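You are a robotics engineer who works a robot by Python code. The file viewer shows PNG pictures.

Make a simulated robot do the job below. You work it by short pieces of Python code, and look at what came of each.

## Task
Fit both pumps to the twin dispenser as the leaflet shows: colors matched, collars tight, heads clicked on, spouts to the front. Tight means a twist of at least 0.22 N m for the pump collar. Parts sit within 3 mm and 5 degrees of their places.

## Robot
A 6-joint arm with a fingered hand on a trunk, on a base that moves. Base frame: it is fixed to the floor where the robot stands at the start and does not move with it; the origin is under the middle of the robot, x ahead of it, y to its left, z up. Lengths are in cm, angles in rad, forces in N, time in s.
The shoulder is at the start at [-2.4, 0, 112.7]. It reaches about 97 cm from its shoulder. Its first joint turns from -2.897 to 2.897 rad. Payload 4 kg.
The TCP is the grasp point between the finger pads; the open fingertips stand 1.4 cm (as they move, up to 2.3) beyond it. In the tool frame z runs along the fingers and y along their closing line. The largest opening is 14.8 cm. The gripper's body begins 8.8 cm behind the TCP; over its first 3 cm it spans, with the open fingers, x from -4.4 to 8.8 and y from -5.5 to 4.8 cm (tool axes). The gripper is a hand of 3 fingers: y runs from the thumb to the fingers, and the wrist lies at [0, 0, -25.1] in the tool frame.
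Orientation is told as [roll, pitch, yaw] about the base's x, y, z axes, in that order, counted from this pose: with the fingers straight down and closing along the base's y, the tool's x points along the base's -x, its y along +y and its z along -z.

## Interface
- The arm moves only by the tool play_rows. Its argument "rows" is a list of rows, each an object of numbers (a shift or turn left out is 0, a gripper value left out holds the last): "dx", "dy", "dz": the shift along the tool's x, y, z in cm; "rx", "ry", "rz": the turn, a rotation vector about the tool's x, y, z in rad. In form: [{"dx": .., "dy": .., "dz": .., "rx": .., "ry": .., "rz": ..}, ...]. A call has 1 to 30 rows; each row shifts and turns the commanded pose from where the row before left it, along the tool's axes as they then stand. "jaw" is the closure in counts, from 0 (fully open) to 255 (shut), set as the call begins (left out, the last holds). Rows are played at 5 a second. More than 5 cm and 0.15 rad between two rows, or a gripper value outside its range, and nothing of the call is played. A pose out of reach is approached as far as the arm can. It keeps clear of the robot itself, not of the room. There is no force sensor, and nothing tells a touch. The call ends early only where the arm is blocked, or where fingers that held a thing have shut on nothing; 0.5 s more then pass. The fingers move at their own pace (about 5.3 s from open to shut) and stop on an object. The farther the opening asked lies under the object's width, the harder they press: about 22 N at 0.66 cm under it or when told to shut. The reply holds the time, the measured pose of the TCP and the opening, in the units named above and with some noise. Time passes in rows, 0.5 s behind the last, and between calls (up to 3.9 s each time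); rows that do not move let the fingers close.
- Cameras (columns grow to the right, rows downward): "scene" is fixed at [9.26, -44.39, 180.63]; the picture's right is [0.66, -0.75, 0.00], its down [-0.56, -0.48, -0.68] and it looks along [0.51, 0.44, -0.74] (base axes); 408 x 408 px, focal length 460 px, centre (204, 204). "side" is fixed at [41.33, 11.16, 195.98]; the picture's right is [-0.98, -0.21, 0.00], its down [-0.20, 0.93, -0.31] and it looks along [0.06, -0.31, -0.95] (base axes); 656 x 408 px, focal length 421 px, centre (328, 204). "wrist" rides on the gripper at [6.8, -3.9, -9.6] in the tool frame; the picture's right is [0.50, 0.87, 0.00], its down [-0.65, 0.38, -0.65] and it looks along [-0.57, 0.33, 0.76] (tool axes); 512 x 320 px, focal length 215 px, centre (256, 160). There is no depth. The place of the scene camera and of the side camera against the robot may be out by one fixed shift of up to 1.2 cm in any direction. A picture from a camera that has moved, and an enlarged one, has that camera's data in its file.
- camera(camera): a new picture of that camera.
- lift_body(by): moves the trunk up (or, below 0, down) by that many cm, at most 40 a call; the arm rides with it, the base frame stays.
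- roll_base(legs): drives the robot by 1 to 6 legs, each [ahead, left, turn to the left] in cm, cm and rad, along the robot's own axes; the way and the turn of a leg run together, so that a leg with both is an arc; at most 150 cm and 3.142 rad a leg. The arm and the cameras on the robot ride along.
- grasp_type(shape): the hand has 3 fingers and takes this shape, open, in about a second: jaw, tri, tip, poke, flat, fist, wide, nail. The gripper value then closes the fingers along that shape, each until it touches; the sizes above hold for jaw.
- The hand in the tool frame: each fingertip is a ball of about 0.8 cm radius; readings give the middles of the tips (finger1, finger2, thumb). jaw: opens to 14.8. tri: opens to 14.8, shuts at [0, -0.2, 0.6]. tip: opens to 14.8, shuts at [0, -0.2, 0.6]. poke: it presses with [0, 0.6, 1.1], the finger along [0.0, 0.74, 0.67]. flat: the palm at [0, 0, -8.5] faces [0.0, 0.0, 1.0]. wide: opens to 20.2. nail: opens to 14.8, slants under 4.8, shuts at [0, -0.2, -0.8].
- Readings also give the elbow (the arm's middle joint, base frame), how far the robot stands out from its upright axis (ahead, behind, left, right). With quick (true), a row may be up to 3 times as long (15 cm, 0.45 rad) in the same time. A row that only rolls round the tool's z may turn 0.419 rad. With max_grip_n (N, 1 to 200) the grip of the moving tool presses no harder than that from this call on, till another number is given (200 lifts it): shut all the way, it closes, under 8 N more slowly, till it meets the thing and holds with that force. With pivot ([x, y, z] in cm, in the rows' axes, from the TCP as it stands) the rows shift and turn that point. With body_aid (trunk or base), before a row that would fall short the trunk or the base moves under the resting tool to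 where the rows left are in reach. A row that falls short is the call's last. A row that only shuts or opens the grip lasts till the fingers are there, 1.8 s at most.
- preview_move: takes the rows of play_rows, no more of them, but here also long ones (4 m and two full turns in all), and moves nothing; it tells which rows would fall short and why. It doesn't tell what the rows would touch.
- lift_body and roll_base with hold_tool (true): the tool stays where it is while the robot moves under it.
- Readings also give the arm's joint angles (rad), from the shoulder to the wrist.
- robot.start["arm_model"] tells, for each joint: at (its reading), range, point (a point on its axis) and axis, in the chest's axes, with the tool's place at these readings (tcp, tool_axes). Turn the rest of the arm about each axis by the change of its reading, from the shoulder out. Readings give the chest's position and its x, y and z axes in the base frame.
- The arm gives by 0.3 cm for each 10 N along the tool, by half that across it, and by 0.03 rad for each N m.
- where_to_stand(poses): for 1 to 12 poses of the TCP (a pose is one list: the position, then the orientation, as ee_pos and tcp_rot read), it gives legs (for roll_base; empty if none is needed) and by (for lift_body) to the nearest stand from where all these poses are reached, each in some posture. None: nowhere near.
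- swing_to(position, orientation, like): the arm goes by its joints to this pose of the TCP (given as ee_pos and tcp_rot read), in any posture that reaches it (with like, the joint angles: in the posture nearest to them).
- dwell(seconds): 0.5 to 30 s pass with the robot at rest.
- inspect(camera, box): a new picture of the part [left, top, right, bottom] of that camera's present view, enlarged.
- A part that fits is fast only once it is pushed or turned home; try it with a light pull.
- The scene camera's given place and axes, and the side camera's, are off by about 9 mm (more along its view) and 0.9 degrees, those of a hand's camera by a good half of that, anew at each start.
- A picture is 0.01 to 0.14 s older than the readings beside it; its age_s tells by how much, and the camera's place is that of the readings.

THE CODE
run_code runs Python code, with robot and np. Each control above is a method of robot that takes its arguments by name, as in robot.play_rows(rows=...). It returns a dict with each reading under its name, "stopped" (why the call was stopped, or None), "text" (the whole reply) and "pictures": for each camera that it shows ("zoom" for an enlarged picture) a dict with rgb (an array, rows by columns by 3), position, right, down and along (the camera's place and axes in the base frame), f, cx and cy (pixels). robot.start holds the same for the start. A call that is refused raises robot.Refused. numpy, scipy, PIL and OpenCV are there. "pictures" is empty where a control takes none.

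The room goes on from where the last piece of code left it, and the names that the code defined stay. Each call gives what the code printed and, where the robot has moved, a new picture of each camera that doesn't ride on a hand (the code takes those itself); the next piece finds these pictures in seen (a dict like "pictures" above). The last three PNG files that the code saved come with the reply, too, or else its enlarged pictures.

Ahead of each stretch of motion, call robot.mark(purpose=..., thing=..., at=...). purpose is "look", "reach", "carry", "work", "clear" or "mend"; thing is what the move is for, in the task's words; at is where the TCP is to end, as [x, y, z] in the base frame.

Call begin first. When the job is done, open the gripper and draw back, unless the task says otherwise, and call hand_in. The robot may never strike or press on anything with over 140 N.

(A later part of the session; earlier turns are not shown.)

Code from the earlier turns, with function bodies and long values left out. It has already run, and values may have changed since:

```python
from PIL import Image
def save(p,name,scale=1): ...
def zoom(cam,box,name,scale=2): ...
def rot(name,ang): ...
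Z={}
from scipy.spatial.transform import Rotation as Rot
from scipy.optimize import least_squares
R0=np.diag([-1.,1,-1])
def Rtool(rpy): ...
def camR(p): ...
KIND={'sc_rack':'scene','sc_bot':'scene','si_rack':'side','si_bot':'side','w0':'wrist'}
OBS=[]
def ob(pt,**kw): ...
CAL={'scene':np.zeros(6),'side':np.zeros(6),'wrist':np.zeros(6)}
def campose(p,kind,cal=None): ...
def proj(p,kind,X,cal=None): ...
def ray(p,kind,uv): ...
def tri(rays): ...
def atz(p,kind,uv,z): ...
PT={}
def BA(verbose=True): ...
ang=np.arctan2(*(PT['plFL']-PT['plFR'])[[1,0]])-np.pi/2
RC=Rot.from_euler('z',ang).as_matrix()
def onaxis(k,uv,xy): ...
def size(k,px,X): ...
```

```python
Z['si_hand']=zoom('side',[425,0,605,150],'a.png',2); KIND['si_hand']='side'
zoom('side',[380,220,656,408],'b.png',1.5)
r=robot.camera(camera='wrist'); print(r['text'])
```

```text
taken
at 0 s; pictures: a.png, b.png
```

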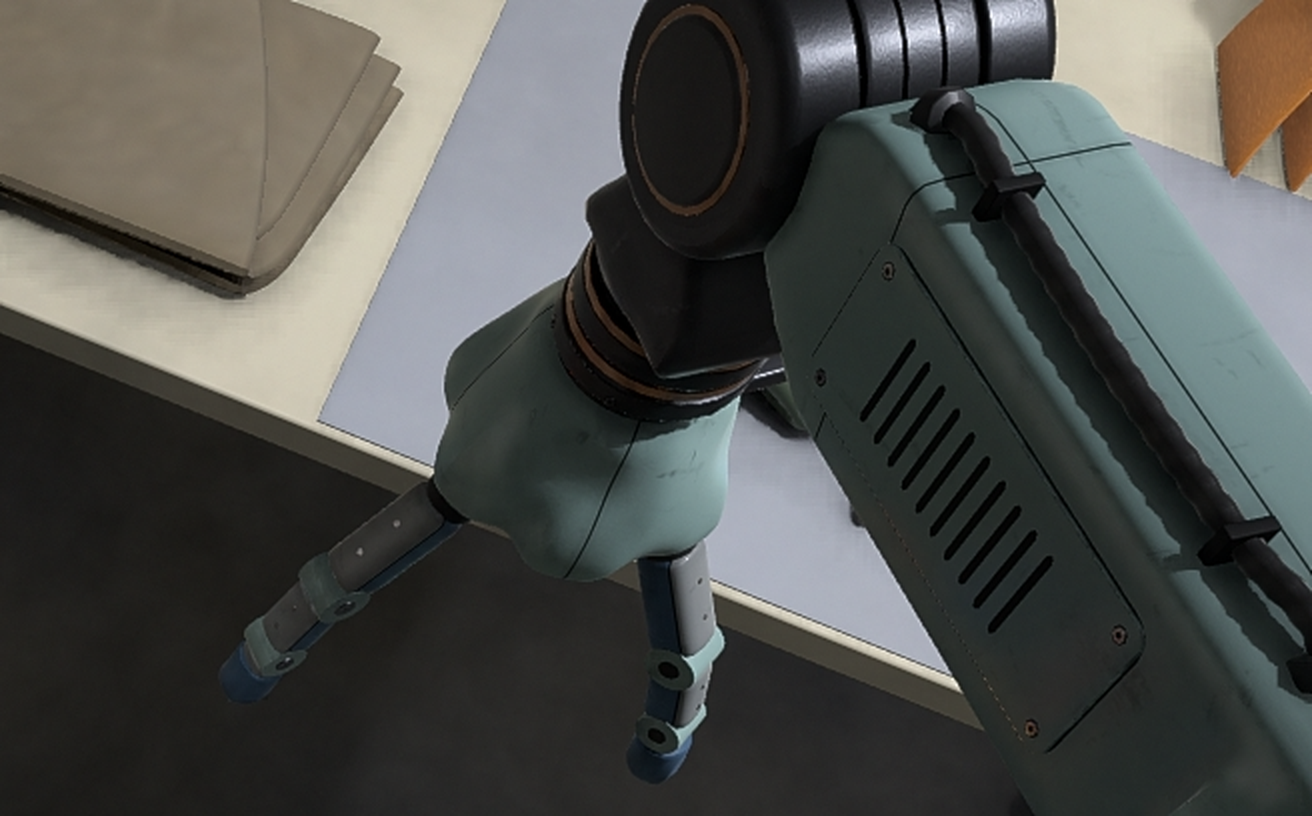

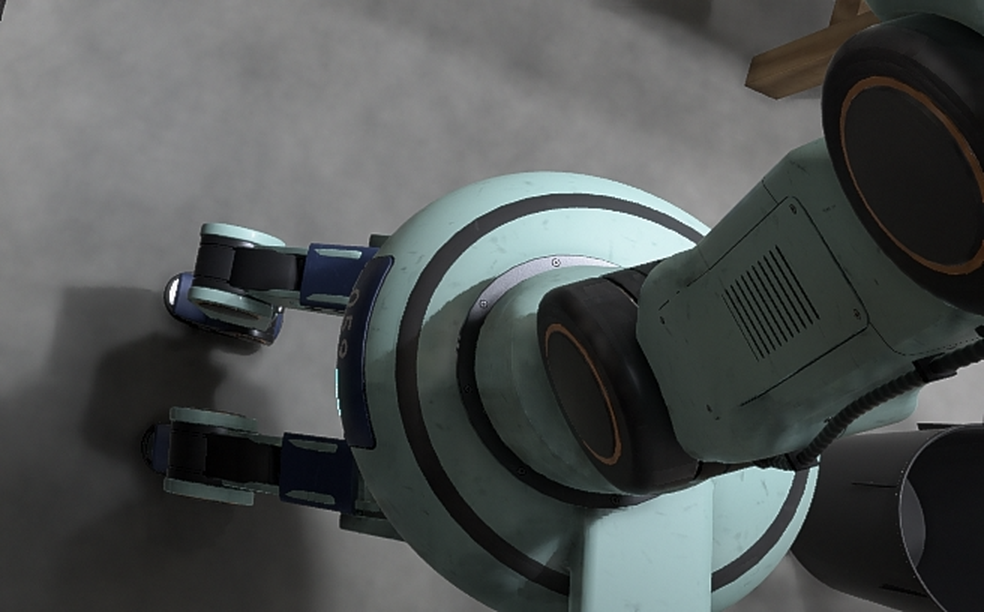

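```python
from PIL import ImageDraw
AM=robot.start['arm_model']
ST=robot.start
def fk(q,st=None,frames=False):
    st=st or ST
    R=np.eye(3);t=np.zeros(3);F=[]
    Rc=np.array(st['chest axes']).T; pc=np.array(st['chest position'])
    for i in range(7):
        a=np.array(AM['axis'][i]);p=np.array(AM['point'][i])
        F.append((pc+Rc@(R@p+t),Rc@R@a))
        if np.linalg.norm(a)<.5: continue
        Ri=Rot.from_rotvec(a/np.linalg.norm(a)*(q[i]-AM['at'][i])).as_matrix()
        t=t+R@(p-Ri@p);R=R@Ri
    P=pc+Rc@(R@np.array(AM['tcp'])+t);Rt=Rc@R@np.array(AM['tool_axes']).T
    return (P,Rt,F) if frames else (P,Rt)
IDX=[0,1,3,4,5,6]
def ik(P,R,q0,st=None):
    def f(x):
        q=np.zeros(7);q[IDX]=x;p,r=fk(q,st)
        return np.r_[p-P,20*Rot.from_matrix(r@R.T).as_rotvec()]
    s=least_squares(f,np.array(q0)[IDX]);q=np.zeros(7);q[IDX]=s.x
    return q,np.linalg.norm(s.fun)
P,Rt,F=fk(ST['joint angles'],frames=True);print(P,F)
def circle(c,a,r,n=60):
    a=np.array(a,float);a/=np.linalg.norm(a);e=np.cross(a,[1,0,0] if abs(a[0])<.8 else [0,1,0]);e/=np.linalg.norm(e);g=np.cross(a,e)
    t=np.linspace(0,2*np.pi,n);return np.array(c)+r*(np.outer(np.cos(t),e)+np.outer(np.sin(t),g))
def overlay(p,kind,curves,name,scale=2,col=(255,255,0)):
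    im=Image.fromarray(np.asarray(p['rgb']).astype(np.uint8));im=im.resize((int(im.width*scale),int(im.height*scale)),Image.LANCZOS);d=ImageDraw.Draw(im)
    for c in curves:
        uv=proj(p,kind,np.atleast_2d(c))*scale
        if len(uv)==1: d.ellipse([uv[0,0]-2,uv[0,1]-2,uv[0,0]+2,uv[0,1]+2],outline=(0,255,0))
        else: d.line([tuple(x) for x in uv],fill=col,width=1)
    im.save(name)
P=np.array(ST['ee_pos']);Rt=Rtool(ST['tcp_rot'])
W,a=F[5]
cs=[circle(W+a*5,a,4.5),circle(W-a*5,a,4.5),circle(P-Rt[:,2]*16,Rt[:,2],3.5),circle(P-Rt[:,2]*9.5,Rt[:,2],4.8)]+[P+Rt@np.array(t) for t in ST['fingertips']]
overlay(Z['si_hand'],'side',cs,'a.png',1.5)
overlay(robot.start['pictures']['scene'],'scene',cs,'b.png',1.5)
```

```text
[ 20.47 -36.54 123.55] [(array([-4.64, -0.14, 96.  ]), array([-0.13,  0.  , -0.99])), (array([ -2.45,  -0.14, 112.61]), array([ 0.89,  0.44, -0.12])), (array([ -0.7 ,  -0.7 , 123.68]), array([0., 0., 0.])), (array([  5.01,  -5.43, 149.11]), array([ 0.89,  0.44, -0.12])), (array([ 10.38, -15.54, 151.5 ]), array([ 0.43, -0.89, -0.12])), (array([ 20.47, -36.57, 148.62]), array([0.9 , 0.43, 0.  ])), (array([ 20.46, -36.56, 141.62]), array([-0.,  0., -1.]))]
at 0 s; pictures: a.png, b.png
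```

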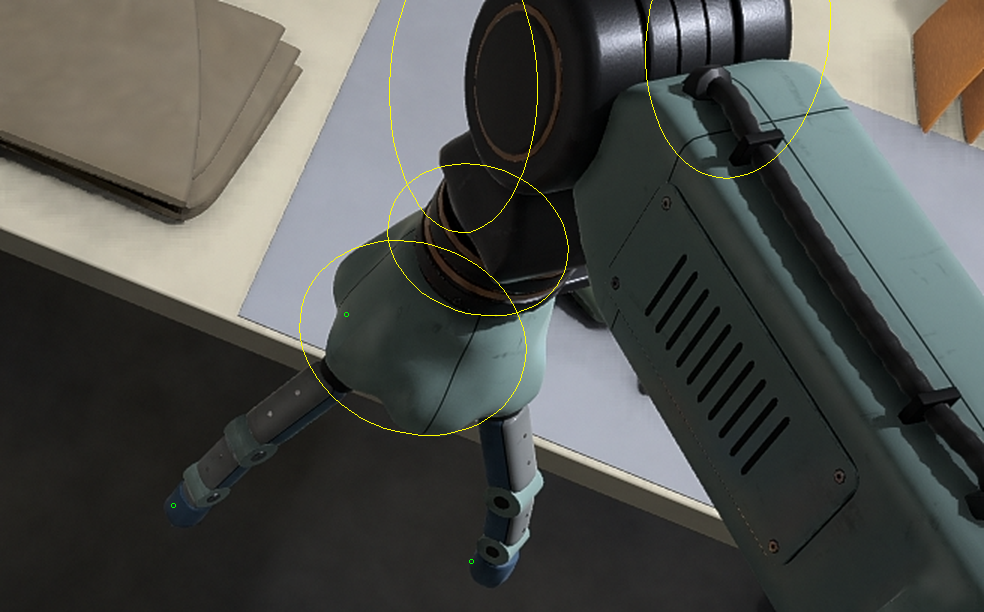

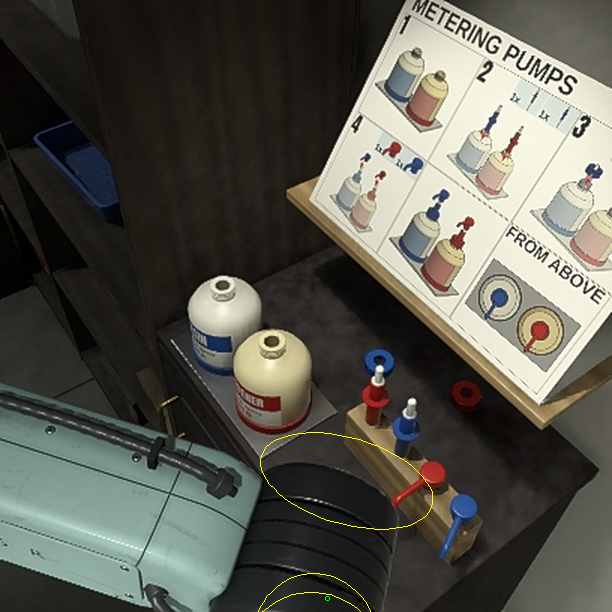

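```python
ANG=np.radians(-13.65);RC=Rot.from_euler('z',ANG).as_matrix()
def C(u,v,z): return RC@np.array([u,v,z],float)
def toC(X): return np.asarray(X)@RC
def Ryaw(deg): return Rtool([0,0,np.radians(deg)])
def Rtilt(yaw,tilt,az):
    # hand leaned by tilt so that the fingers point toward azimuth az
    a=np.radians(az);ax=np.array([np.sin(a),-np.cos(a),0])
    return Rot.from_rotvec(ax*np.radians(tilt)).as_matrix()@Ryaw(yaw)
q0=[0,0.7,0,0.9,0,1.5,-0.3]
for n,P,R in [('pumpR',PT['stemR']+[0,0,-3.4],Ryaw(-75)),('pumpB up',PT['stemB']+[0,0,6],Ryaw(-75)),('overR',PT['neckR']+[0,0,17.5],Ryaw(-75)),('overB',PT['neckB']+[0,0,17.5],Ryaw(-75)),
   ('colB',PT['colB'],Rtilt(-163.6,32,-13.6)),('colR',PT['colR'],Rtilt(-163.6,42,-13.6)),('colR2',PT['colR'],Rtilt(-43.6,42,-13.6)),('headB',PT['headB'],Ryaw(-20))]:
    q,e=ik(P,R,q0);print(n,q,round(e,3),'cam',toC(P+R@[6.8,-3.9,-9.6]))
print(robot.where_to_stand(poses=[list(PT['neckB']+[0,0,17.5])+[0,0,-1.3],list(PT['stemB']+[0,0,6])+[0,0,-1.3]])['text'])
```

```text
pumpR [ 0.3   0.58  0.    1.11  0.04  1.33 -0.56] 0.0 cam [ 52.6    0.79 118.42]
pumpB up [ 0.41  0.61  0.    0.79  0.05  1.62 -0.66] 0.0 cam [ 52.6   -5.25 127.79]
overR [ 0.02  0.41  0.    0.93  0.    1.68 -0.29] 0.0 cam [ 46.1   15.5  134.73]
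overB [-0.21  0.62  0.    0.55 -0.03  1.84 -0.06] 0.0 cam [ 46.11  28.64 134.75]
colB [ 0.1   0.73  0.    1.39 -0.18  0.35  1.34] 0.0 cam [ 68.81  14.46 104.57]
colR [0.3  0.86 0.   1.23 0.35 0.21 0.68] 0.0 cam [ 74.05   2.04 103.84]
colR2 [ 0.3   0.86  0.    1.23  0.35  0.21 -1.42] 0.0 cam [65.3  -4.72 95.96]
headB [ 0.57  0.73  0.    1.02  0.07  1.28 -1.81] 0.0 cam [ 52.11 -23.54 112.93]
legs: [[15.0, 0.0, 0.0]]
by: 0.0
at 0 s; pictures: scene, side
```

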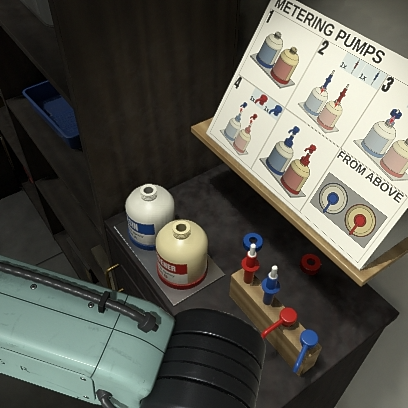

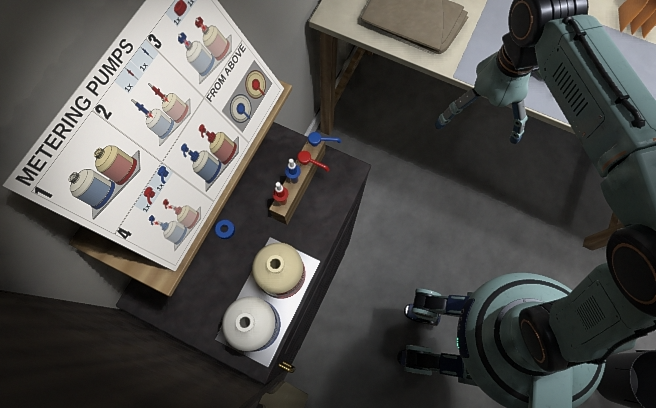

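```python
from scipy.spatial.transform import Slerp
CMD=[np.array(ST['ee_pos']),Rtool([0,0,0])]
def torows(poses,start=None):
    P,R=start or CMD;rows=[]
    for P2,R2 in poses:
        d=R.T@(np.asarray(P2)-P);w=Rot.from_matrix(R.T@R2).as_rotvec()
        rows.append({k:float(round(v,5)) for k,v in zip(['dx','dy','dz','rx','ry','rz'],np.r_[d,w])});P,R=np.asarray(P2),R2
    return rows
Y=Ryaw(-75)
up=lambda P,h:np.asarray(P)+[0,0,h]
ps=[(up(PT['stemR'],4),Y),(up(PT['stemR'],-3.4),Y),(up(PT['stemR'],6),Y),(up(PT['neckR'],17.5),Y),(up(PT['neckR'],2),Y),(up(PT['stemB'],-3.4),Y),(up(PT['stemB'],6),Y),(up(PT['neckB'],17.5),Y),(up(PT['neckB'],2),Y),(PT['colB'],Rtilt(-163.6,32,-13.6)),(PT['colR'],Rtilt(-163.6,42,-13.6))]
print(robot.preview_move(rows=torows(ps))['text'])
```

```text
every row is in reach
fingertips at the last pose, as now bent (base frame): [[80.5, -24.5, 99.1], [69.9, -29.3, 90.9], [73.3, -15.5, 90.9]]
at 0 s; pictures: scene, side
```

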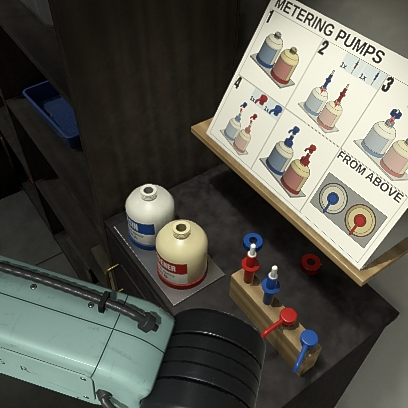

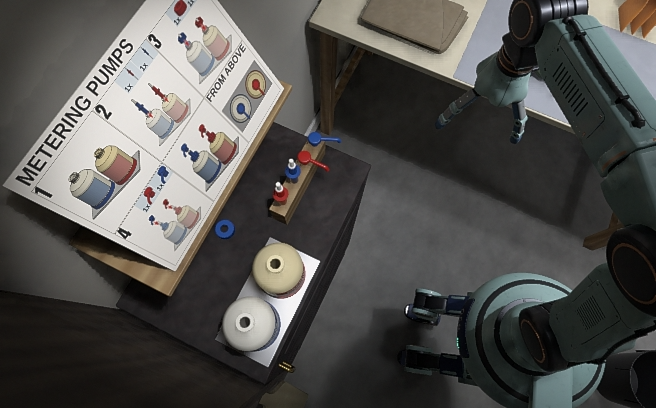

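```python
from scipy.ndimage import gaussian_filter1d
def path(wps,vmax=3.5,wmax=0.13,acc=1.0,blend=1.5,start=None):
    P0,R0_=start or CMD
    Ps=[np.asarray(P0,float)]+[np.asarray(w[0],float) for w in wps];Rs=[R0_]+[w[1] for w in wps]
    k=vmax/wmax
    L=[max(np.linalg.norm(Ps[i+1]-Ps[i]),k*Rot.from_matrix(Rs[i].T@Rs[i+1]).magnitude(),1e-4) for i in range(len(wps))]
    S=np.r_[0,np.cumsum(L)];T=S[-1]
    sl=Slerp(S,Rot.from_matrix(np.array(Rs)))
    lin=lambda s:np.array([np.interp(s,S,np.array(Ps)[:,j]) for j in range(3)])
    def pos(s):
        for i in range(1,len(S)-1):
            b=min(blend,L[i-1]/2,L[i]/2)
            if abs(s-S[i])<b:
                t=(s-S[i]+b)/(2*b);return (1-t)**2*lin(S[i]-b)+2*t*(1-t)*Ps[i]+t*t*lin(S[i]+b)
        return lin(s)
    n=1
    while True:
        v=np.array([min(vmax,acc*(i+.7),acc*(n-i-.3)) for i in range(n)])
        if v.sum()>=T: break
        n+=1
    ss=np.minimum(np.cumsum(v)/v.sum()*T,T)
    return [(pos(s),sl(s).as_matrix()) for s in ss]
LOG=[]
def play(poses,jaw=None,quiet=False,**kw):
    global ST
    for i in range(0,len(poses),30):
        ch=poses[i:i+30];rows=torows(ch)
        a=dict(kw)
        if jaw is not None and i==0: a['jaw']=int(jaw)
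        r=robot.play_rows(rows=rows,**a);ST=r
        CMD[0],CMD[1]=np.array(ch[-1][0]),ch[-1][1]
        LOG.append((CMD[0].copy(),CMD[1].copy(),{k:v for k,v in r.items() if k!='pictures'}))
        if r['stopped']: print('STOPPED',r['text']);break
    if not quiet: report()
    return r
def report():
    r=ST;e=np.array(r['ee_pos'])-CMD[0];w=Rot.from_matrix(Rtool(r['tcp_rot'])@CMD[1].T).as_rotvec()
    print('t',r['time'],'pos',r['ee_pos'],'err',e,'rot err mrad',np.round(w*1000,1),'w',r['gripper_width'],'tips',r['fingertips'],'q',r['joint angles'])
def mark(purpose,thing,at): robot.mark(purpose=purpose,thing=thing,at=[float(round(x,2)) for x in at])
def cnt(w): return int(round(255*(1-w/14.8)))
def hold(n): return [(CMD[0].copy(),CMD[1].copy())]*n
mark('reach','red pump',up(PT['stemR'],-3.4))
ps=path([(C(56.5,-4,117),Y)]);print(len(ps))
try:
    r=play(ps,jaw=cnt(4.0))
except robot.Refused as e:
    print('refused',e)
print(ST['text'],ST['pictures'].keys())
Z['w1']=robot.camera(camera='wrist')['pictures']['wrist'];KIND['w1']='wrist'
overlay(Z['w1'],'wrist',list(PT.values()),'a.png')
```

```text
15
t 3.5 pos [53.64, -17.38, 116.96] err [-0.32 -0.16 -0.04] rot err mrad [3.9 1.  2. ] w 4.05 tips [[2.4, 1.37, 0.6], [-2.38, 1.4, 0.62], [-0.02, -2.79, 0.58]] q [0.323, 0.464, 0.0, 1.08, 0.044, 1.475, -0.588]
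time: 3.5
ee_pos: [53.64, -17.38, 116.96]
tcp_rot: [0.0, 0.004, -1.307]
gripper_width: 4.05
shape: jaw
fingertips: [[2.4, 1.37, 0.6], [-2.38, 1.4, 0.62], [-0.02, -2.79, 0.58]]
joint angles: [0.323, 0.464, 0.0, 1.08, 0.044, 1.475, -0.588]
elbow: [20.49, -6.46, 141.76]
joints allow a turn about the tool's z of: [3.491, -2.269]
trunk travel left (down, up): [-27.6, 4.1]
robot x, y, heading: [0.07, 0.02, 0.001]
stands out: [59.2, 27.7, 35.6, 26.0]
chest position: [-5.43, -0.14, 113.01]
chest axes: [[0.9914, 0.0, -0.131], [0.0, 1.0, 0.0], [0.131, 0.0, 0.9914]] dict_keys([])
at 4 s; pictures: scene, side, a.png
```

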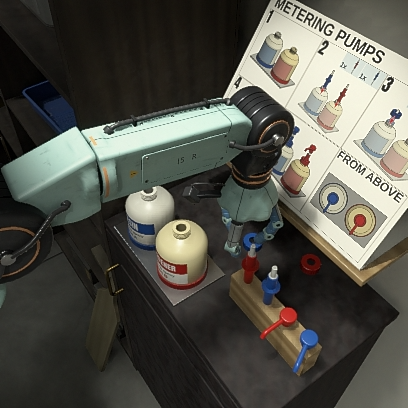

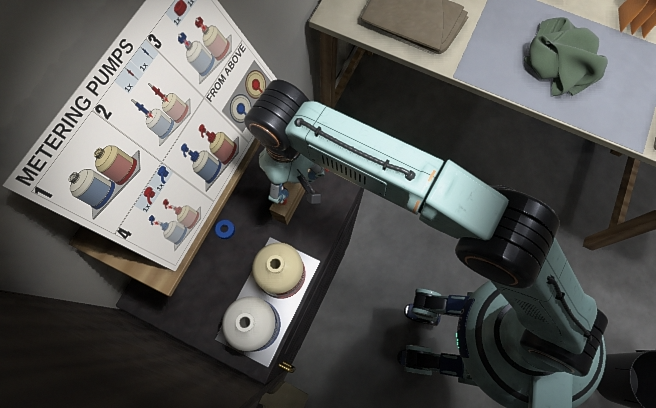

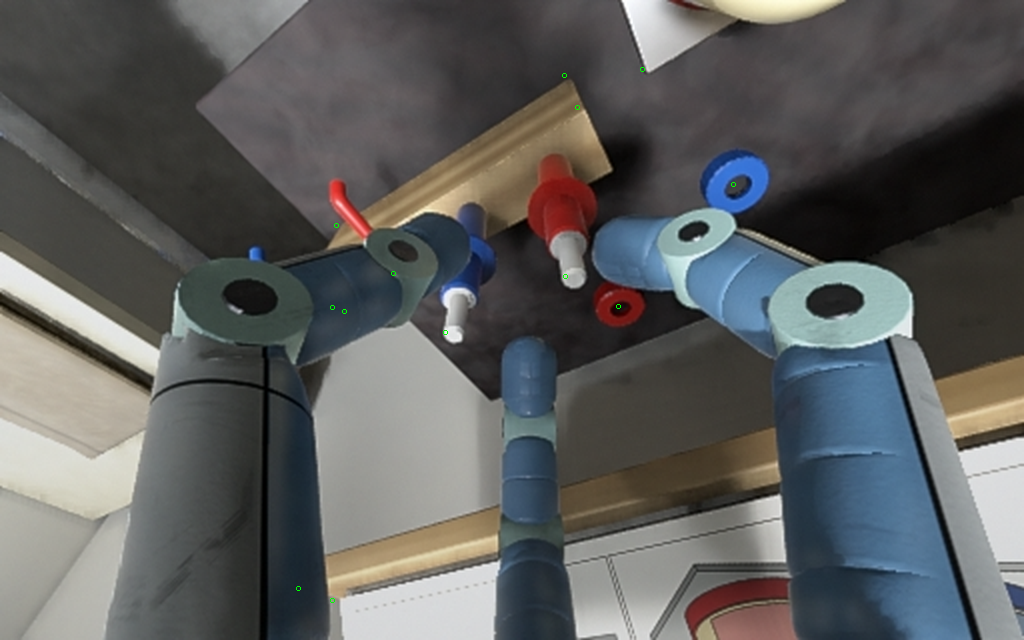

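```python
POSE={}
def shot(key,cam,box,name=None,scale=2):
    Z[key]=zoom(cam,box,name,scale) if box is not None else robot.camera(camera=cam)['pictures'][cam]
    if box is None and name: save(Z[key],name,scale)
    KIND[key]=cam;POSE[key]=(np.array(ST['ee_pos']),Rtool(ST['tcp_rot']),np.array(ST['fingertips']));return Z[key]
p=shot('w1z','wrist',[195,85,355,185],'a.png')
print(p['position'],Z['w1']['position'],np.array(ST['ee_pos'])+Rtool(ST['tcp_rot'])@[6.8,-3.9,-9.6])
p=shot('w1y','wrist',[250,20,410,120],'b.png');print(p['position'],p['right']*100,Z['w1']['right']*100)
shot('sc1','scene',[180,170,300,290],'c.png');
```

```text
[ 48.18 -11.7  126.6 ] [ 48.18 -11.7  126.6 ] [ 48.11 -11.87 126.59]
[ 48.18 -11.7  126.6 ] [70.63 70.79  0.33] [70.63 70.79  0.33]
at 4 s; pictures: a.png, b.png, c.png
```

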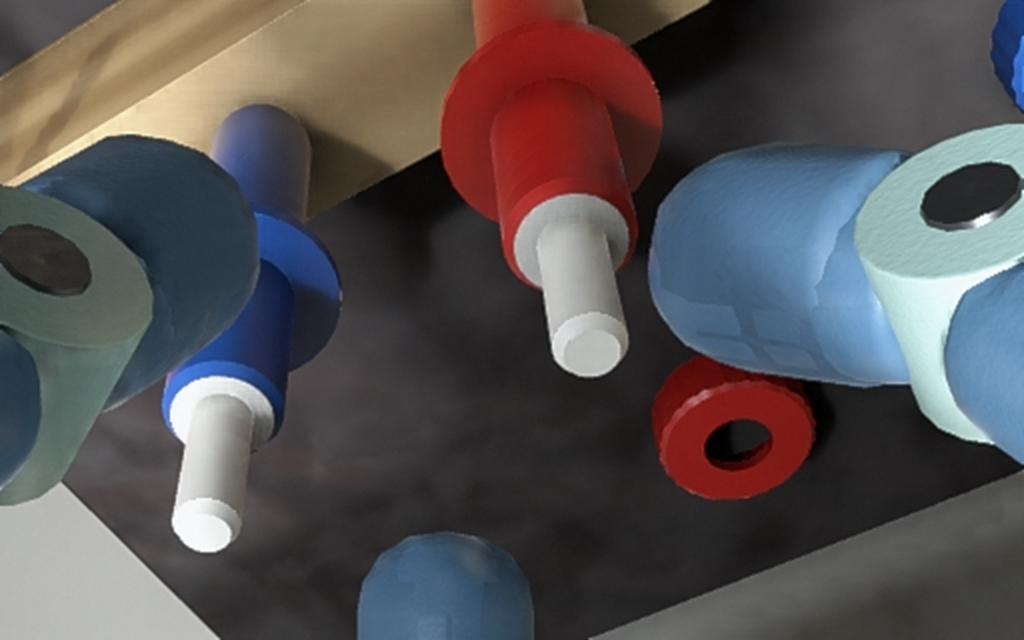

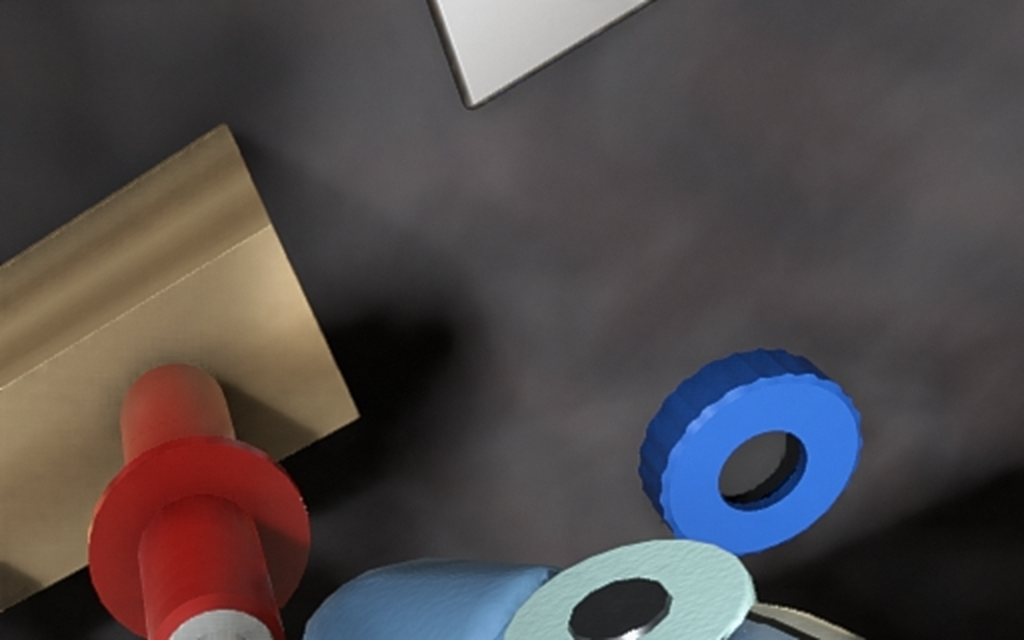

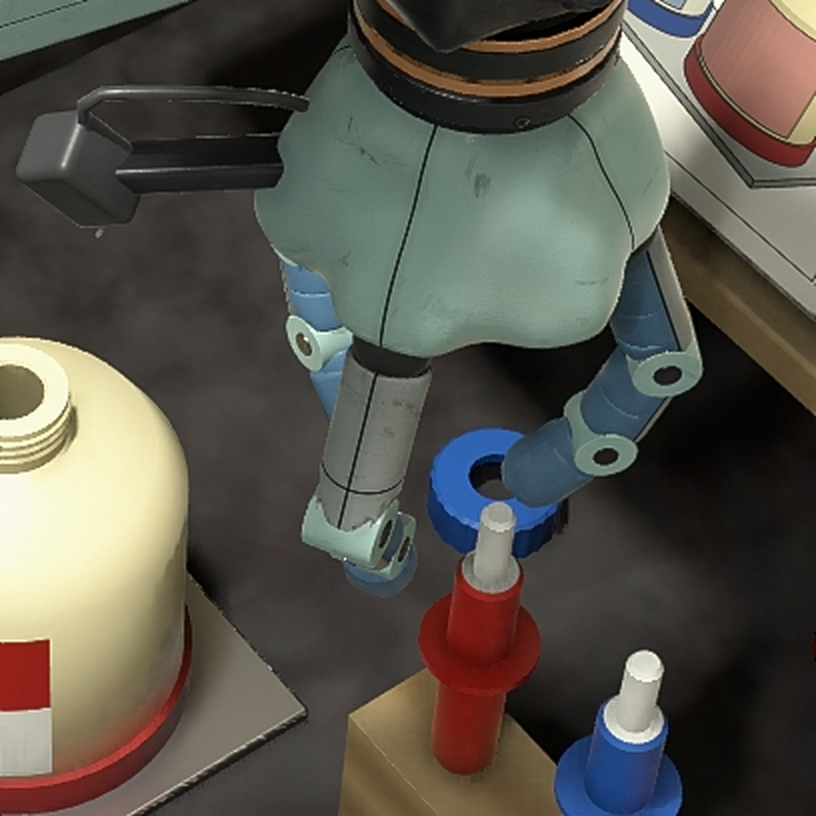

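```python
POSE['si_hand']=(np.array(robot.start['ee_pos']),Rtool(robot.start['tcp_rot']),np.array(robot.start['fingertips']))
CAMT=np.array([6.84,-3.94,-9.64])
RWT=Rtool(robot.start['tcp_rot']).T@camR(Z['w0'])
_a=np.array([-np.cos(np.pi/6)*0.6554,0.5*0.6554,0.7553]);_r=np.array([0.5,np.cos(np.pi/6),0]);RWT=np.array([_r,np.cross(_a,_r),_a]).T
def toolpose(p):
    R=camR(p)@RWT.T;return np.array(p['position'])-R@CAMT,R
print(toolpose(Z['w0'])[0],toolpose(Z['w1'])[0],CMD[0])
KOBS=[]  # known world point, picture, uv, sd(px)
def tipxy(w): 
    r=w/2+0.8;return np.array([[r*.866,r*.5,.6],[-r*.866,r*.5,.6],[0,-r,.6]])
P1,R1=toolpose(Z['w1']);T=tipxy(4.0)
for i,uv in enumerate([(743,262),(446.5,608),(163,248)]): KOBS.append((P1+R1@T[i],'w1z',np.array(uv)/2,3.0))
for i,uv in [(1,(536,473)),(2,(381,563))]: KOBS.append((P1+R1@T[i],'sc1',np.array(uv)/2,2.5))
for i,uv in [(1,(245,679)),(0,(655,757))]: KOBS.append((POSE['si_hand'][0]+POSE['si_hand'][1]@tipxy(14.8)[i],'si_hand',np.array(uv)/2,2.0))
ob('stemR',w1z=(591,353),sc1=(498,515));ob('stemB',w1z=(206,532),sc1=(645,664));ob('colR',w1z=(738.5,445));ob('colB',w1y=(763,470))
ob('plBR',w1y=(472,107),sc1=(305,711));ob('rkBFL',w1y=(225,123));ob('rkTFL',w1y=(271,227),sc1=(350,715))
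GRP={}
def BA(verbose=True):
    names=sorted({o[0] for o in OBS}); names=[n for n in names if len({tuple(Z[o[1]]['position']) for o in OBS if o[0]==n})>1]
    X0=np.array([tri([ray(Z[k],KIND[k],uv) for (q,k,uv) in OBS if q==n]) for n in names])
    ks=['scene','side','wrist'];obs=[o for o in OBS if o[0] in names]
    gs=sorted({tuple(Z[o[1]]['position']) for o in obs if KIND[o[1]]=='wrist'});n0=18+6*len(gs)
    def res(x):
        cal={k:x[6*i:6*i+6] for i,k in enumerate(ks)};G=x[18:n0].reshape(-1,6); X=x[n0:].reshape(-1,3); r=[]
        for q,k,uv in obs:
            c=cal if KIND[k]!='wrist' else {'wrist':cal['wrist']+G[gs.index(tuple(Z[k]['position']))]}
            r+=list((proj(Z[k],KIND[k],X[names.index(q)],c)-uv)/0.7)
        for Xk,k,uv,sd in KOBS: r+=list((proj(Z[k],KIND[k],Xk,cal)-uv)/sd)
        for k in ks:
            s=[1.0]*3+[0.012]*3 if k!='wrist' else [0.35]*3+[0.007]*3
            r+=list(cal[k]/s)
        r+=list((G/([0.07]*3+[0.002]*3)).ravel())
        return np.array(r)
    s=least_squares(res,np.r_[CAL['scene'],CAL['side'],CAL['wrist'],np.zeros(n0-18),X0.ravel()],x_scale='jac')
    for i,k in enumerate(ks): CAL[k]=s.x[6*i:6*i+6]
    for i,g in enumerate(gs): GRP[g]=s.x[18+6*i:24+6*i]
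    sd=np.sqrt(np.diag(np.linalg.inv(s.jac.T@s.jac)))
    for i,n in enumerate(names):
        PT[n]=s.x[n0+3*i:n0+3+3*i]
        if verbose is True or (verbose and n in verbose): print(n,PT[n],toC(PT[n]),sd[n0+3*i:n0+3+3*i])
    for k in ks: print(k,CAL[k][:3],np.degrees(CAL[k][3:]))
    for g in gs: print(np.array(g),GRP[g][:3],GRP[g][3:]*1000)
    rr=s.fun[:2*len(obs)].reshape(-1,2); print('rms',np.sqrt((rr**2).mean()),[(o[0],o[1],r_) for o,r_ in zip(obs,rr) if np.abs(r_).max()>2]);print(s.fun[2*len(obs):2*len(obs)+2*len(KOBS)])
BA()
# knuckle of finger 2: lies in its radial plane (disc face about 1 cm off it)
er=R1@np.array([-.866,.5,0]);n=np.cross(er,[0,0,1])
for uv in [(668,374),(605,456)]:
    o,d=ray(Z['sc1'],'scene',np.array(uv)/2);sg=np.sign((o-P1)@n)
    X=o+d*((P1+sg*n*1.0-o)@n)/(d@n);print('joint r,z',(X-P1)@er,X[2]-P1[2],size('sc1',66,X))
```

```text
[ 20.61 -36.31 123.68] [ 53.76 -17.23 116.93] [ 53.96 -17.22 117.  ]
colB [70.44 -9.73 94.3 ] [70.75  7.17 94.3 ] [0.17 0.13 0.22]
colR [ 74.12 -23.38  94.3 ] [77.54 -5.23 94.3 ] [0.18 0.12 0.2 ]
headB [ 53.07 -34.14 103.29] [ 59.63 -20.65 103.29] [0.1  0.08 0.15]
headR [ 54.33 -28.79 103.29] [ 59.59 -15.15 103.29] [0.09 0.08 0.14]
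lfL [ 69.61   4.75 119.03] [ 66.52  21.05 119.03] [0.16 0.13 0.16]
lfM [ 66.48  -9.24 119.8 ] [ 66.78   6.71 119.8 ] [0.15 0.11 0.17]
lfR [ 59.59 -35.98 119.2 ] [ 66.4 -20.9 119.2] [0.14 0.09 0.18]
neckB [ 57.25  10.62 107.49] [ 53.13  23.83 107.49] [0.14 0.14 0.17]
neckR [ 54.19  -2.01 107.49] [ 53.13  10.83 107.49] [0.11 0.1  0.15]
plBR [ 59.27 -10.28  92.89] [60.02  4.   92.89] [0.12 0.12 0.19]
plFL [52.12 18.92 92.98] [46.18 30.69 92.98] [0.15 0.19 0.22]
plFR [45.9  -7.07 92.98] [46.27  3.96 92.98] [0.11 0.12 0.18]
rkBFL [ 55.84 -14.27  92.71] [57.63 -0.69 92.71] [0.11 0.1  0.18]
rkBFR [ 50.69 -35.68  92.81] [ 57.68 -22.71  92.81] [0.11 0.09 0.21]
rkTBR [ 54.48 -36.51 100.54] [ 61.56 -22.63 100.54] [0.17 0.09 0.23]
rkTFL [ 55.83 -14.29 100.46] [ 57.62  -0.71 100.46] [0.1  0.09 0.15]
shL [ 69.67   8.98 118.47] [ 65.58  25.17 118.47] [0.16 0.14 0.17]
shR [ 58.27 -37.35 118.64] [ 65.44 -22.55 118.64] [0.14 0.08 0.18]
stemB [ 55.62 -23.46 112.07] [ 59.58  -9.67 112.07] [0.08 0.07 0.11]
stemR [ 57.02 -17.65 112.09] [ 59.58  -3.69 112.09] [0.09 0.07 0.11]
scene [ 0.8  -0.76  1.7 ] [ 0.02  0.81 -0.33]
side [0.06 0.04 1.26] [-0.29  0.65 -0.29]
wrist [-0.54  0.01  0.46] [-0.23  0.02 -0.14]
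[ 13.77 -40.26 133.32] [ 0.01 -0.01 -0.  ] [-0.28 -0.04  0.28]
[ 48.18 -11.7  126.6 ] [-0.   -0.01  0.01] [ 0.06  0.42 -0.23]
rms 0.4030124423616126 []
[ 0.25 -0.73 -0.9  -0.49  0.19  1.35 -0.67  0.89  0.34 -0.3   0.52  0.08 -0.88  0.15]
joint r,z 5.437047004656201 4.532295642730105 1.6130139928804685
joint r,z 4.2652832099160145 1.4149413090589746 1.6599148367615097
at 4 s; pictures: none, as the robot has not moved
```

```python
OFF=np.array([0.22,0.05,0.05])
Y=Ryaw(-95)
G=np.r_[PT['stemR'][:2],108.7]
mark('reach','red pump',G)
r=play(path([(up(G,5.0)+OFF,Y),(G+OFF,Y)],vmax=2.0,wmax=0.13,acc=0.7,blend=1.2))
def look(key,name='a.png',box=[185,90,345,190],curves=[]):
    p=shot(key,'wrist',box);P,R=toolpose(p)
    print('cam-derived tcp',P,'cmd-act',CMD[0]-P,'rot',np.round(1000*Rot.from_matrix(R@CMD[1].T).as_rotvec(),1))
    if name: overlay(p,'wrist',curves,name)
    return P,R
def pumpcurves(top,ax=[0,0,1]):
    ax=np.array(ax,float);top=np.asarray(top)
    return [circle(top,ax,.35),circle(top-ax*2.5,ax,.77),circle(top-ax*5.8,ax,1.76)]
P,R=look('w2',curves=pumpcurves(PT['stemR']))
shot('sc2','scene',[190,190,310,310],'b.png');
```

```text
t 5.5 pos [57.21, -17.71, 108.69] err [-0.03 -0.11 -0.06] rot err mrad [ 0.1  1.  -2.9] w 4.05 tips [[2.4, 1.37, 0.6], [-2.38, 1.4, 0.62], [-0.02, -2.79, 0.58]] q [0.304, 0.6, 0.0, 1.079, 0.04, 1.339, -0.22]
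cam-derived tcp [ 57.21 -17.82 108.65] cmd-act [0.03 0.22 0.1 ] rot [ 0.2  2.7 -3.3]
at 6 s; pictures: scene, side, a.png, b.png
```

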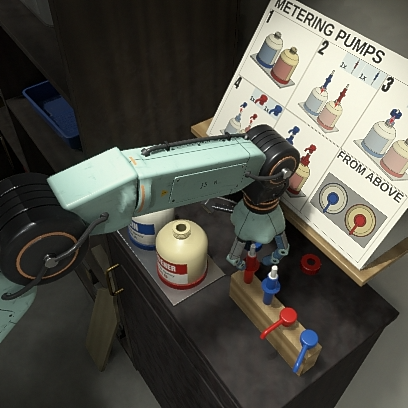

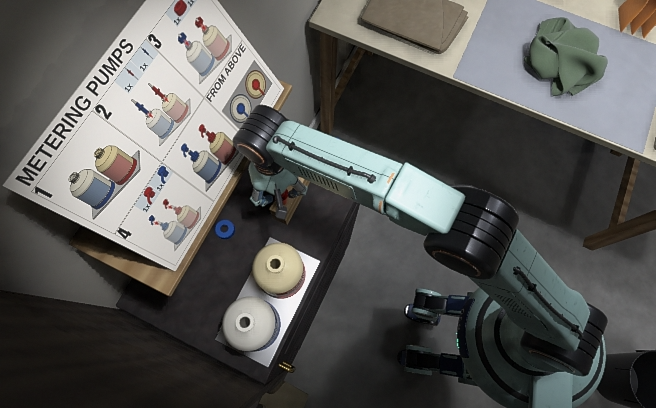

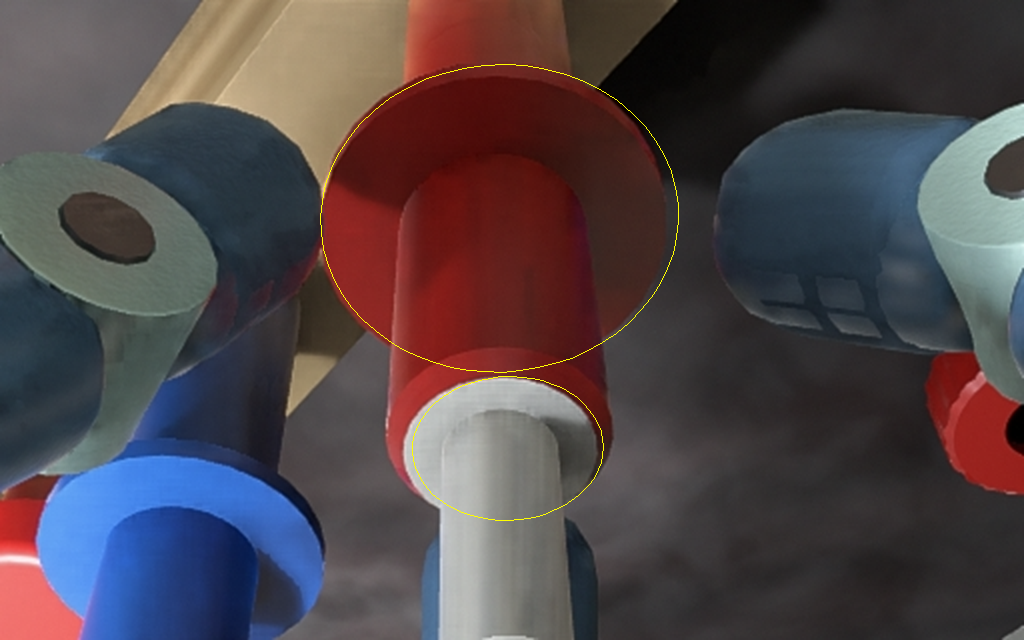

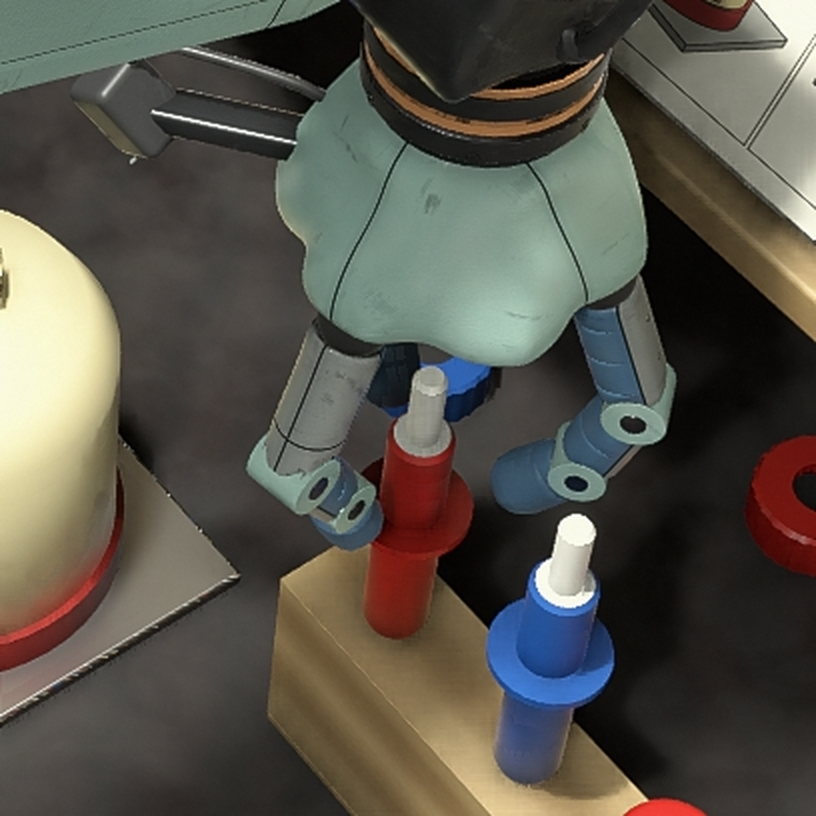

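```python
ps=path([(CMD[0]+[-0.22,0.14,0],Y)]);ps=ps+[ps[-1]]*5
r=play(ps,jaw=255,max_grip_n=14)
P,R=look('w3',box=[180,90,350,200],curves=pumpcurves(PT['stemR']))
```

```text
t 7.2 pos [57.07, -17.43, 108.83] err [0.05 0.03 0.08] rot err mrad [ 0.1  1.  -2.9] w 1.39 tips [[1.2, 0.81, 0.47], [-1.42, 0.92, 0.63], [-0.06, -1.24, 0.62]] q [0.302, 0.592, 0.0, 1.094, 0.038, 1.332, -0.218]
cam-derived tcp [ 56.94 -17.56 108.67] cmd-act [0.08 0.1  0.08] rot [ 2.2  3.  -2.9]
at 7 s; pictures: scene, side, a.png
```

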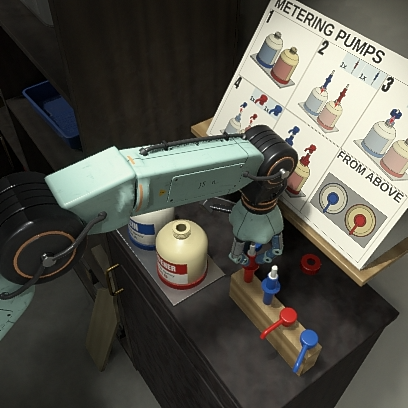

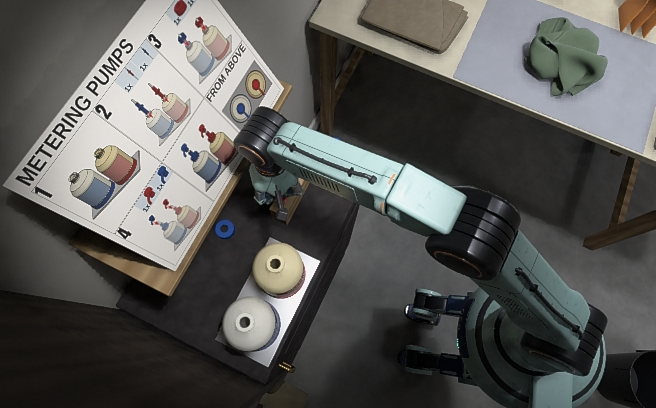

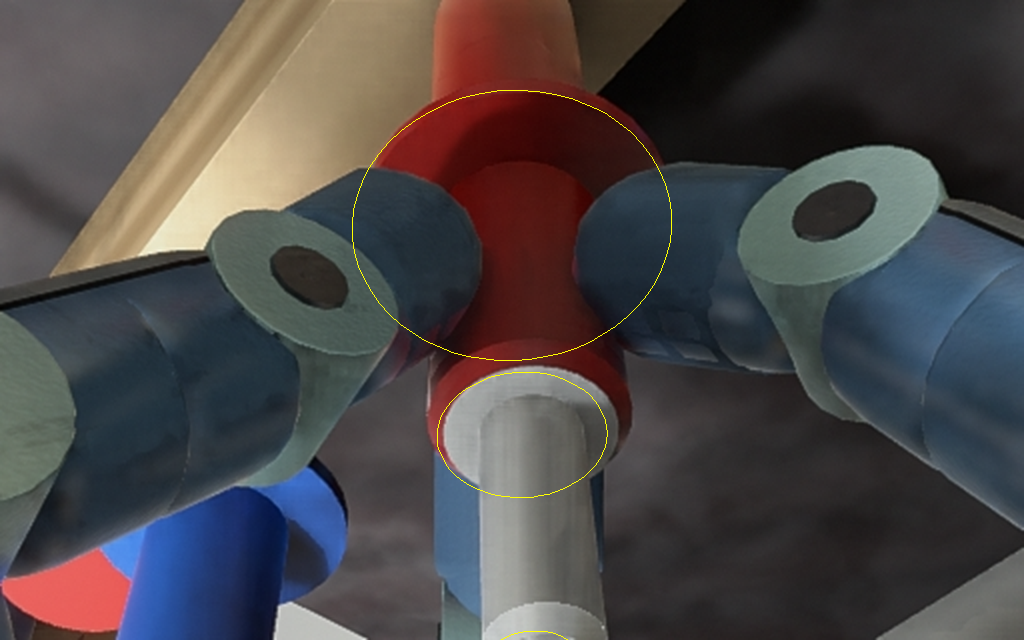

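```python
OFF=np.array([0.05,0.08,0.05])
N=PT['neckR'];mark('carry','red pump',up(N,2.7))
P0=CMD[0].copy();E=np.r_[N[:2],124.8]+OFF;M=P0+(E-P0)*0.5;M[2]=124.8
Y2=Ryaw(-80)
r=play(path([(up(P0,11),Y),(M,Ryaw(-88)),(E,Y2)],vmax=2.2,acc=0.5,blend=2.5))
P,R=look('w4',box=[176,10,346,210])
shot('sc4','scene',[130,130,250,250],'b.png');
```

```text
t 11.1 pos [54.35, -2.06, 124.7] err [ 0.11 -0.13 -0.15] rot err mrad [-2.8 -1.5 -4.7] w 1.43 tips [[1.2, 0.63, 0.52], [-1.42, 0.76, 0.61], [-0.01, -1.4, 0.62]] q [0.04, 0.41, 0.0, 0.934, 0.003, 1.665, -0.208]
cam-derived tcp [ 54.27  -2.1  124.81] cmd-act [-0.03  0.17  0.04] rot [ 1.9 -1.  -6.8]
at 11 s; pictures: scene, side, a.png, b.png
```

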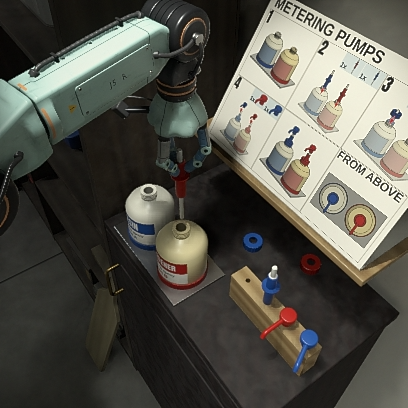

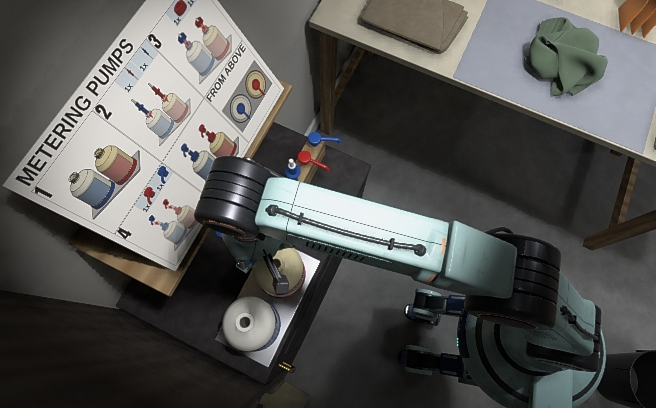

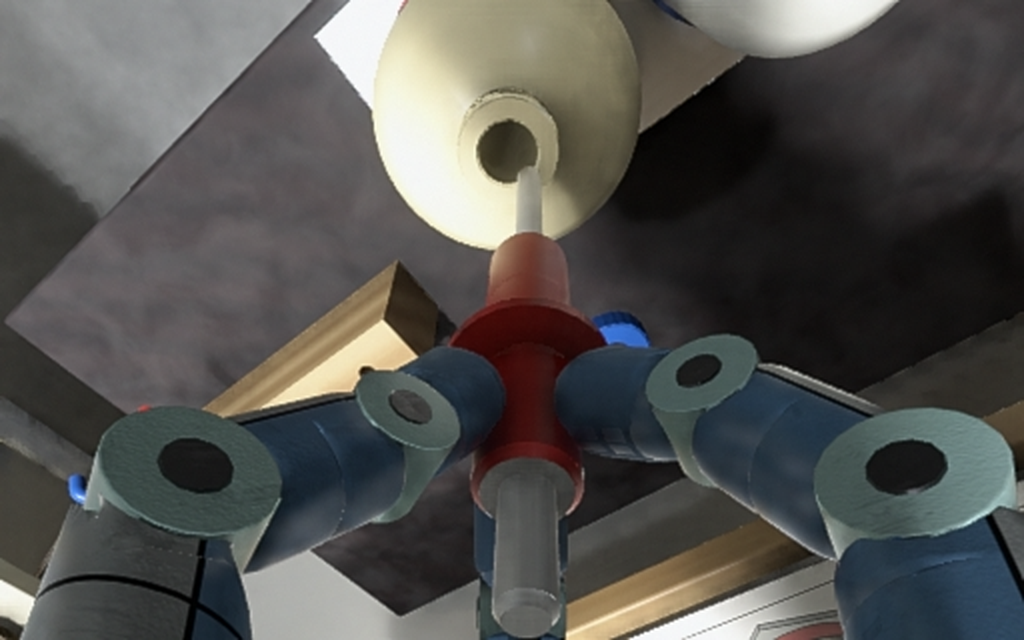

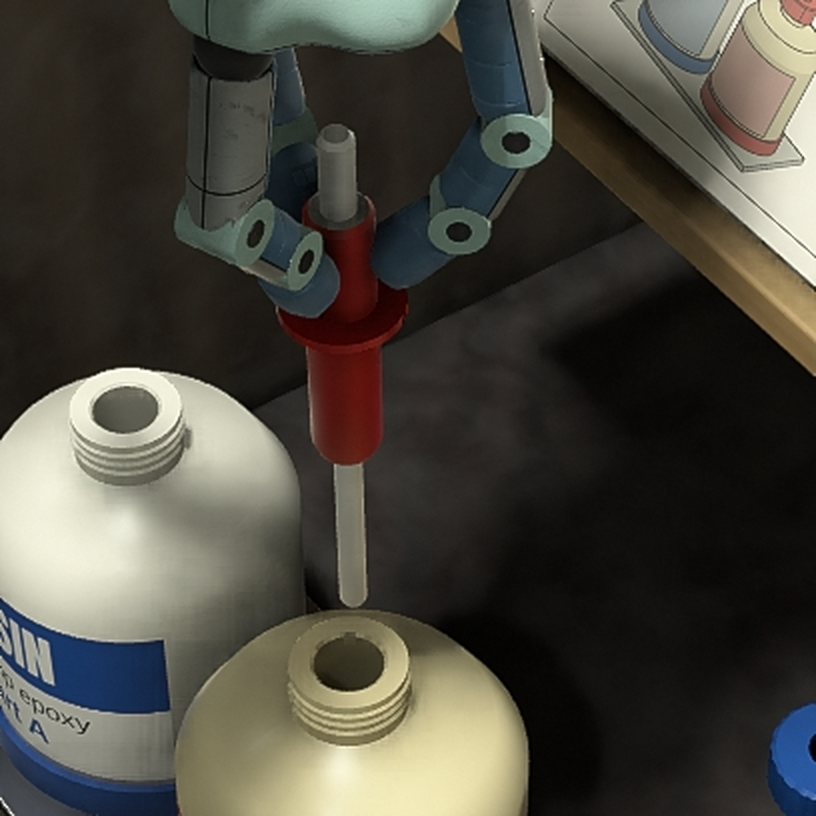

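```python
ob('neckR',w4=(508,152),sc4=(349.5,662));ob('neckB',sc4=(125,409));ob('plFR',w4=(314,36));ob('rkBFL',w4=(398,259))
BA(['neckR','neckB','stemB'])
def campose(p,kind,cal=None):
    c=(cal or CAL)[kind]
    if cal is None and kind=='wrist': c=c+GRP.get(tuple(p['position']),0)
    R=camR(p)
    return np.array(p['position'])+R@c[:3], R@Rot.from_rotvec(c[3:]).as_matrix()
def T3(**kw):
    rs=[ray(Z[k],KIND[k],np.array(v)/2) for k,v in kw.items()];X=tri(rs)
    print('  miss',[round(float(np.linalg.norm(np.cross(X-o,d))),3) for o,d in rs]);return X
top=T3(w4=(527,619),sc4=(335,134));tip=T3(w4=(528,177),sc4=(353,594))
ax=(top-tip)/np.linalg.norm(top-tip);print(top,tip,np.linalg.norm(top-tip),np.degrees(ax[:2]))
```

```text
neckB [ 57.21  10.59 107.53] [ 53.1   23.8  107.53] [0.12 0.12 0.15]
neckR [ 54.16  -2.04 107.55] [ 53.11  10.8  107.55] [0.09 0.08 0.12]
stemB [ 55.6  -23.46 112.09] [ 59.56  -9.68 112.09] [0.07 0.06 0.1 ]
scene [ 0.81 -0.73  1.71] [ 0.04  0.8  -0.32]
side [ 0.1  -0.02  1.32] [-0.32  0.64 -0.3 ]
wrist [-0.55  0.01  0.45] [-0.25  0.05 -0.12]
[ 13.77 -40.26 133.32] [ 0.01 -0.01  0.  ] [-0.28 -0.08  0.32]
[ 48.18 -11.7  126.6 ] [-0.02 -0.01  0.  ] [ 0.36  0.18 -0.41]
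[ 49.23   3.97 134.46] [ 0.02 -0.   -0.  ] [-0.33  0.35  0.18]
rms 0.3976069194505328 []
[ 0.2  -0.74 -0.91 -0.53  0.22  1.37 -0.6   0.82  0.4  -0.37  0.53  0.13 -0.78  0.24]
  miss [0.009, 0.009]
  miss [0.005, 0.005]
[ 54.19  -2.14 128.34] [ 54.73  -1.73 109.96] 18.396658725600847 [-1.69 -1.3 ]
at 11 s; pictures: none, as the robot has not moved
```

```python
def align(pt,ax,target,spin=0):
    # commanded pose that brings the held point pt to target and the held axis ax upright
    w=np.cross(ax,[0,0,1]);s=np.linalg.norm(w);dR=Rot.from_euler('z',spin).as_matrix()@Rot.from_rotvec(w/max(s,1e-9)*np.arcsin(s)).as_matrix()
    return np.asarray(target)+dR@(CMD[0]-pt),dR@CMD[1]
N=PT['neckR']
Pn,Rn=align(top,ax,np.r_[N[:2],120.0])
r=play(path([(up(Pn,6.8),Rn),(Pn,Rn)],vmax=1.5,acc=0.5,blend=0.7))
P,R=look('w5',box=[186,50,336,215])
shot('sc5','scene',[135,155,235,255],'b.png');
```

```text
t 13.2 pos [54.03, -2.06, 116.59] err [-0.08 -0.16  0.08] rot err mrad [-2.6 -1.5 -2. ] w 1.37 tips [[1.25, 0.66, 0.47], [-1.37, 0.67, 0.6], [-0.01, -1.4, 0.62]] q [0.024, 0.407, 0.0, 1.178, -0.023, 1.452, -0.197]
cam-derived tcp [ 54.08  -2.01 116.48] cmd-act [0.03 0.11 0.03] rot [-0.5 -1.9 -0.1]
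at 13 s; pictures: scene, side, a.png, b.png
```

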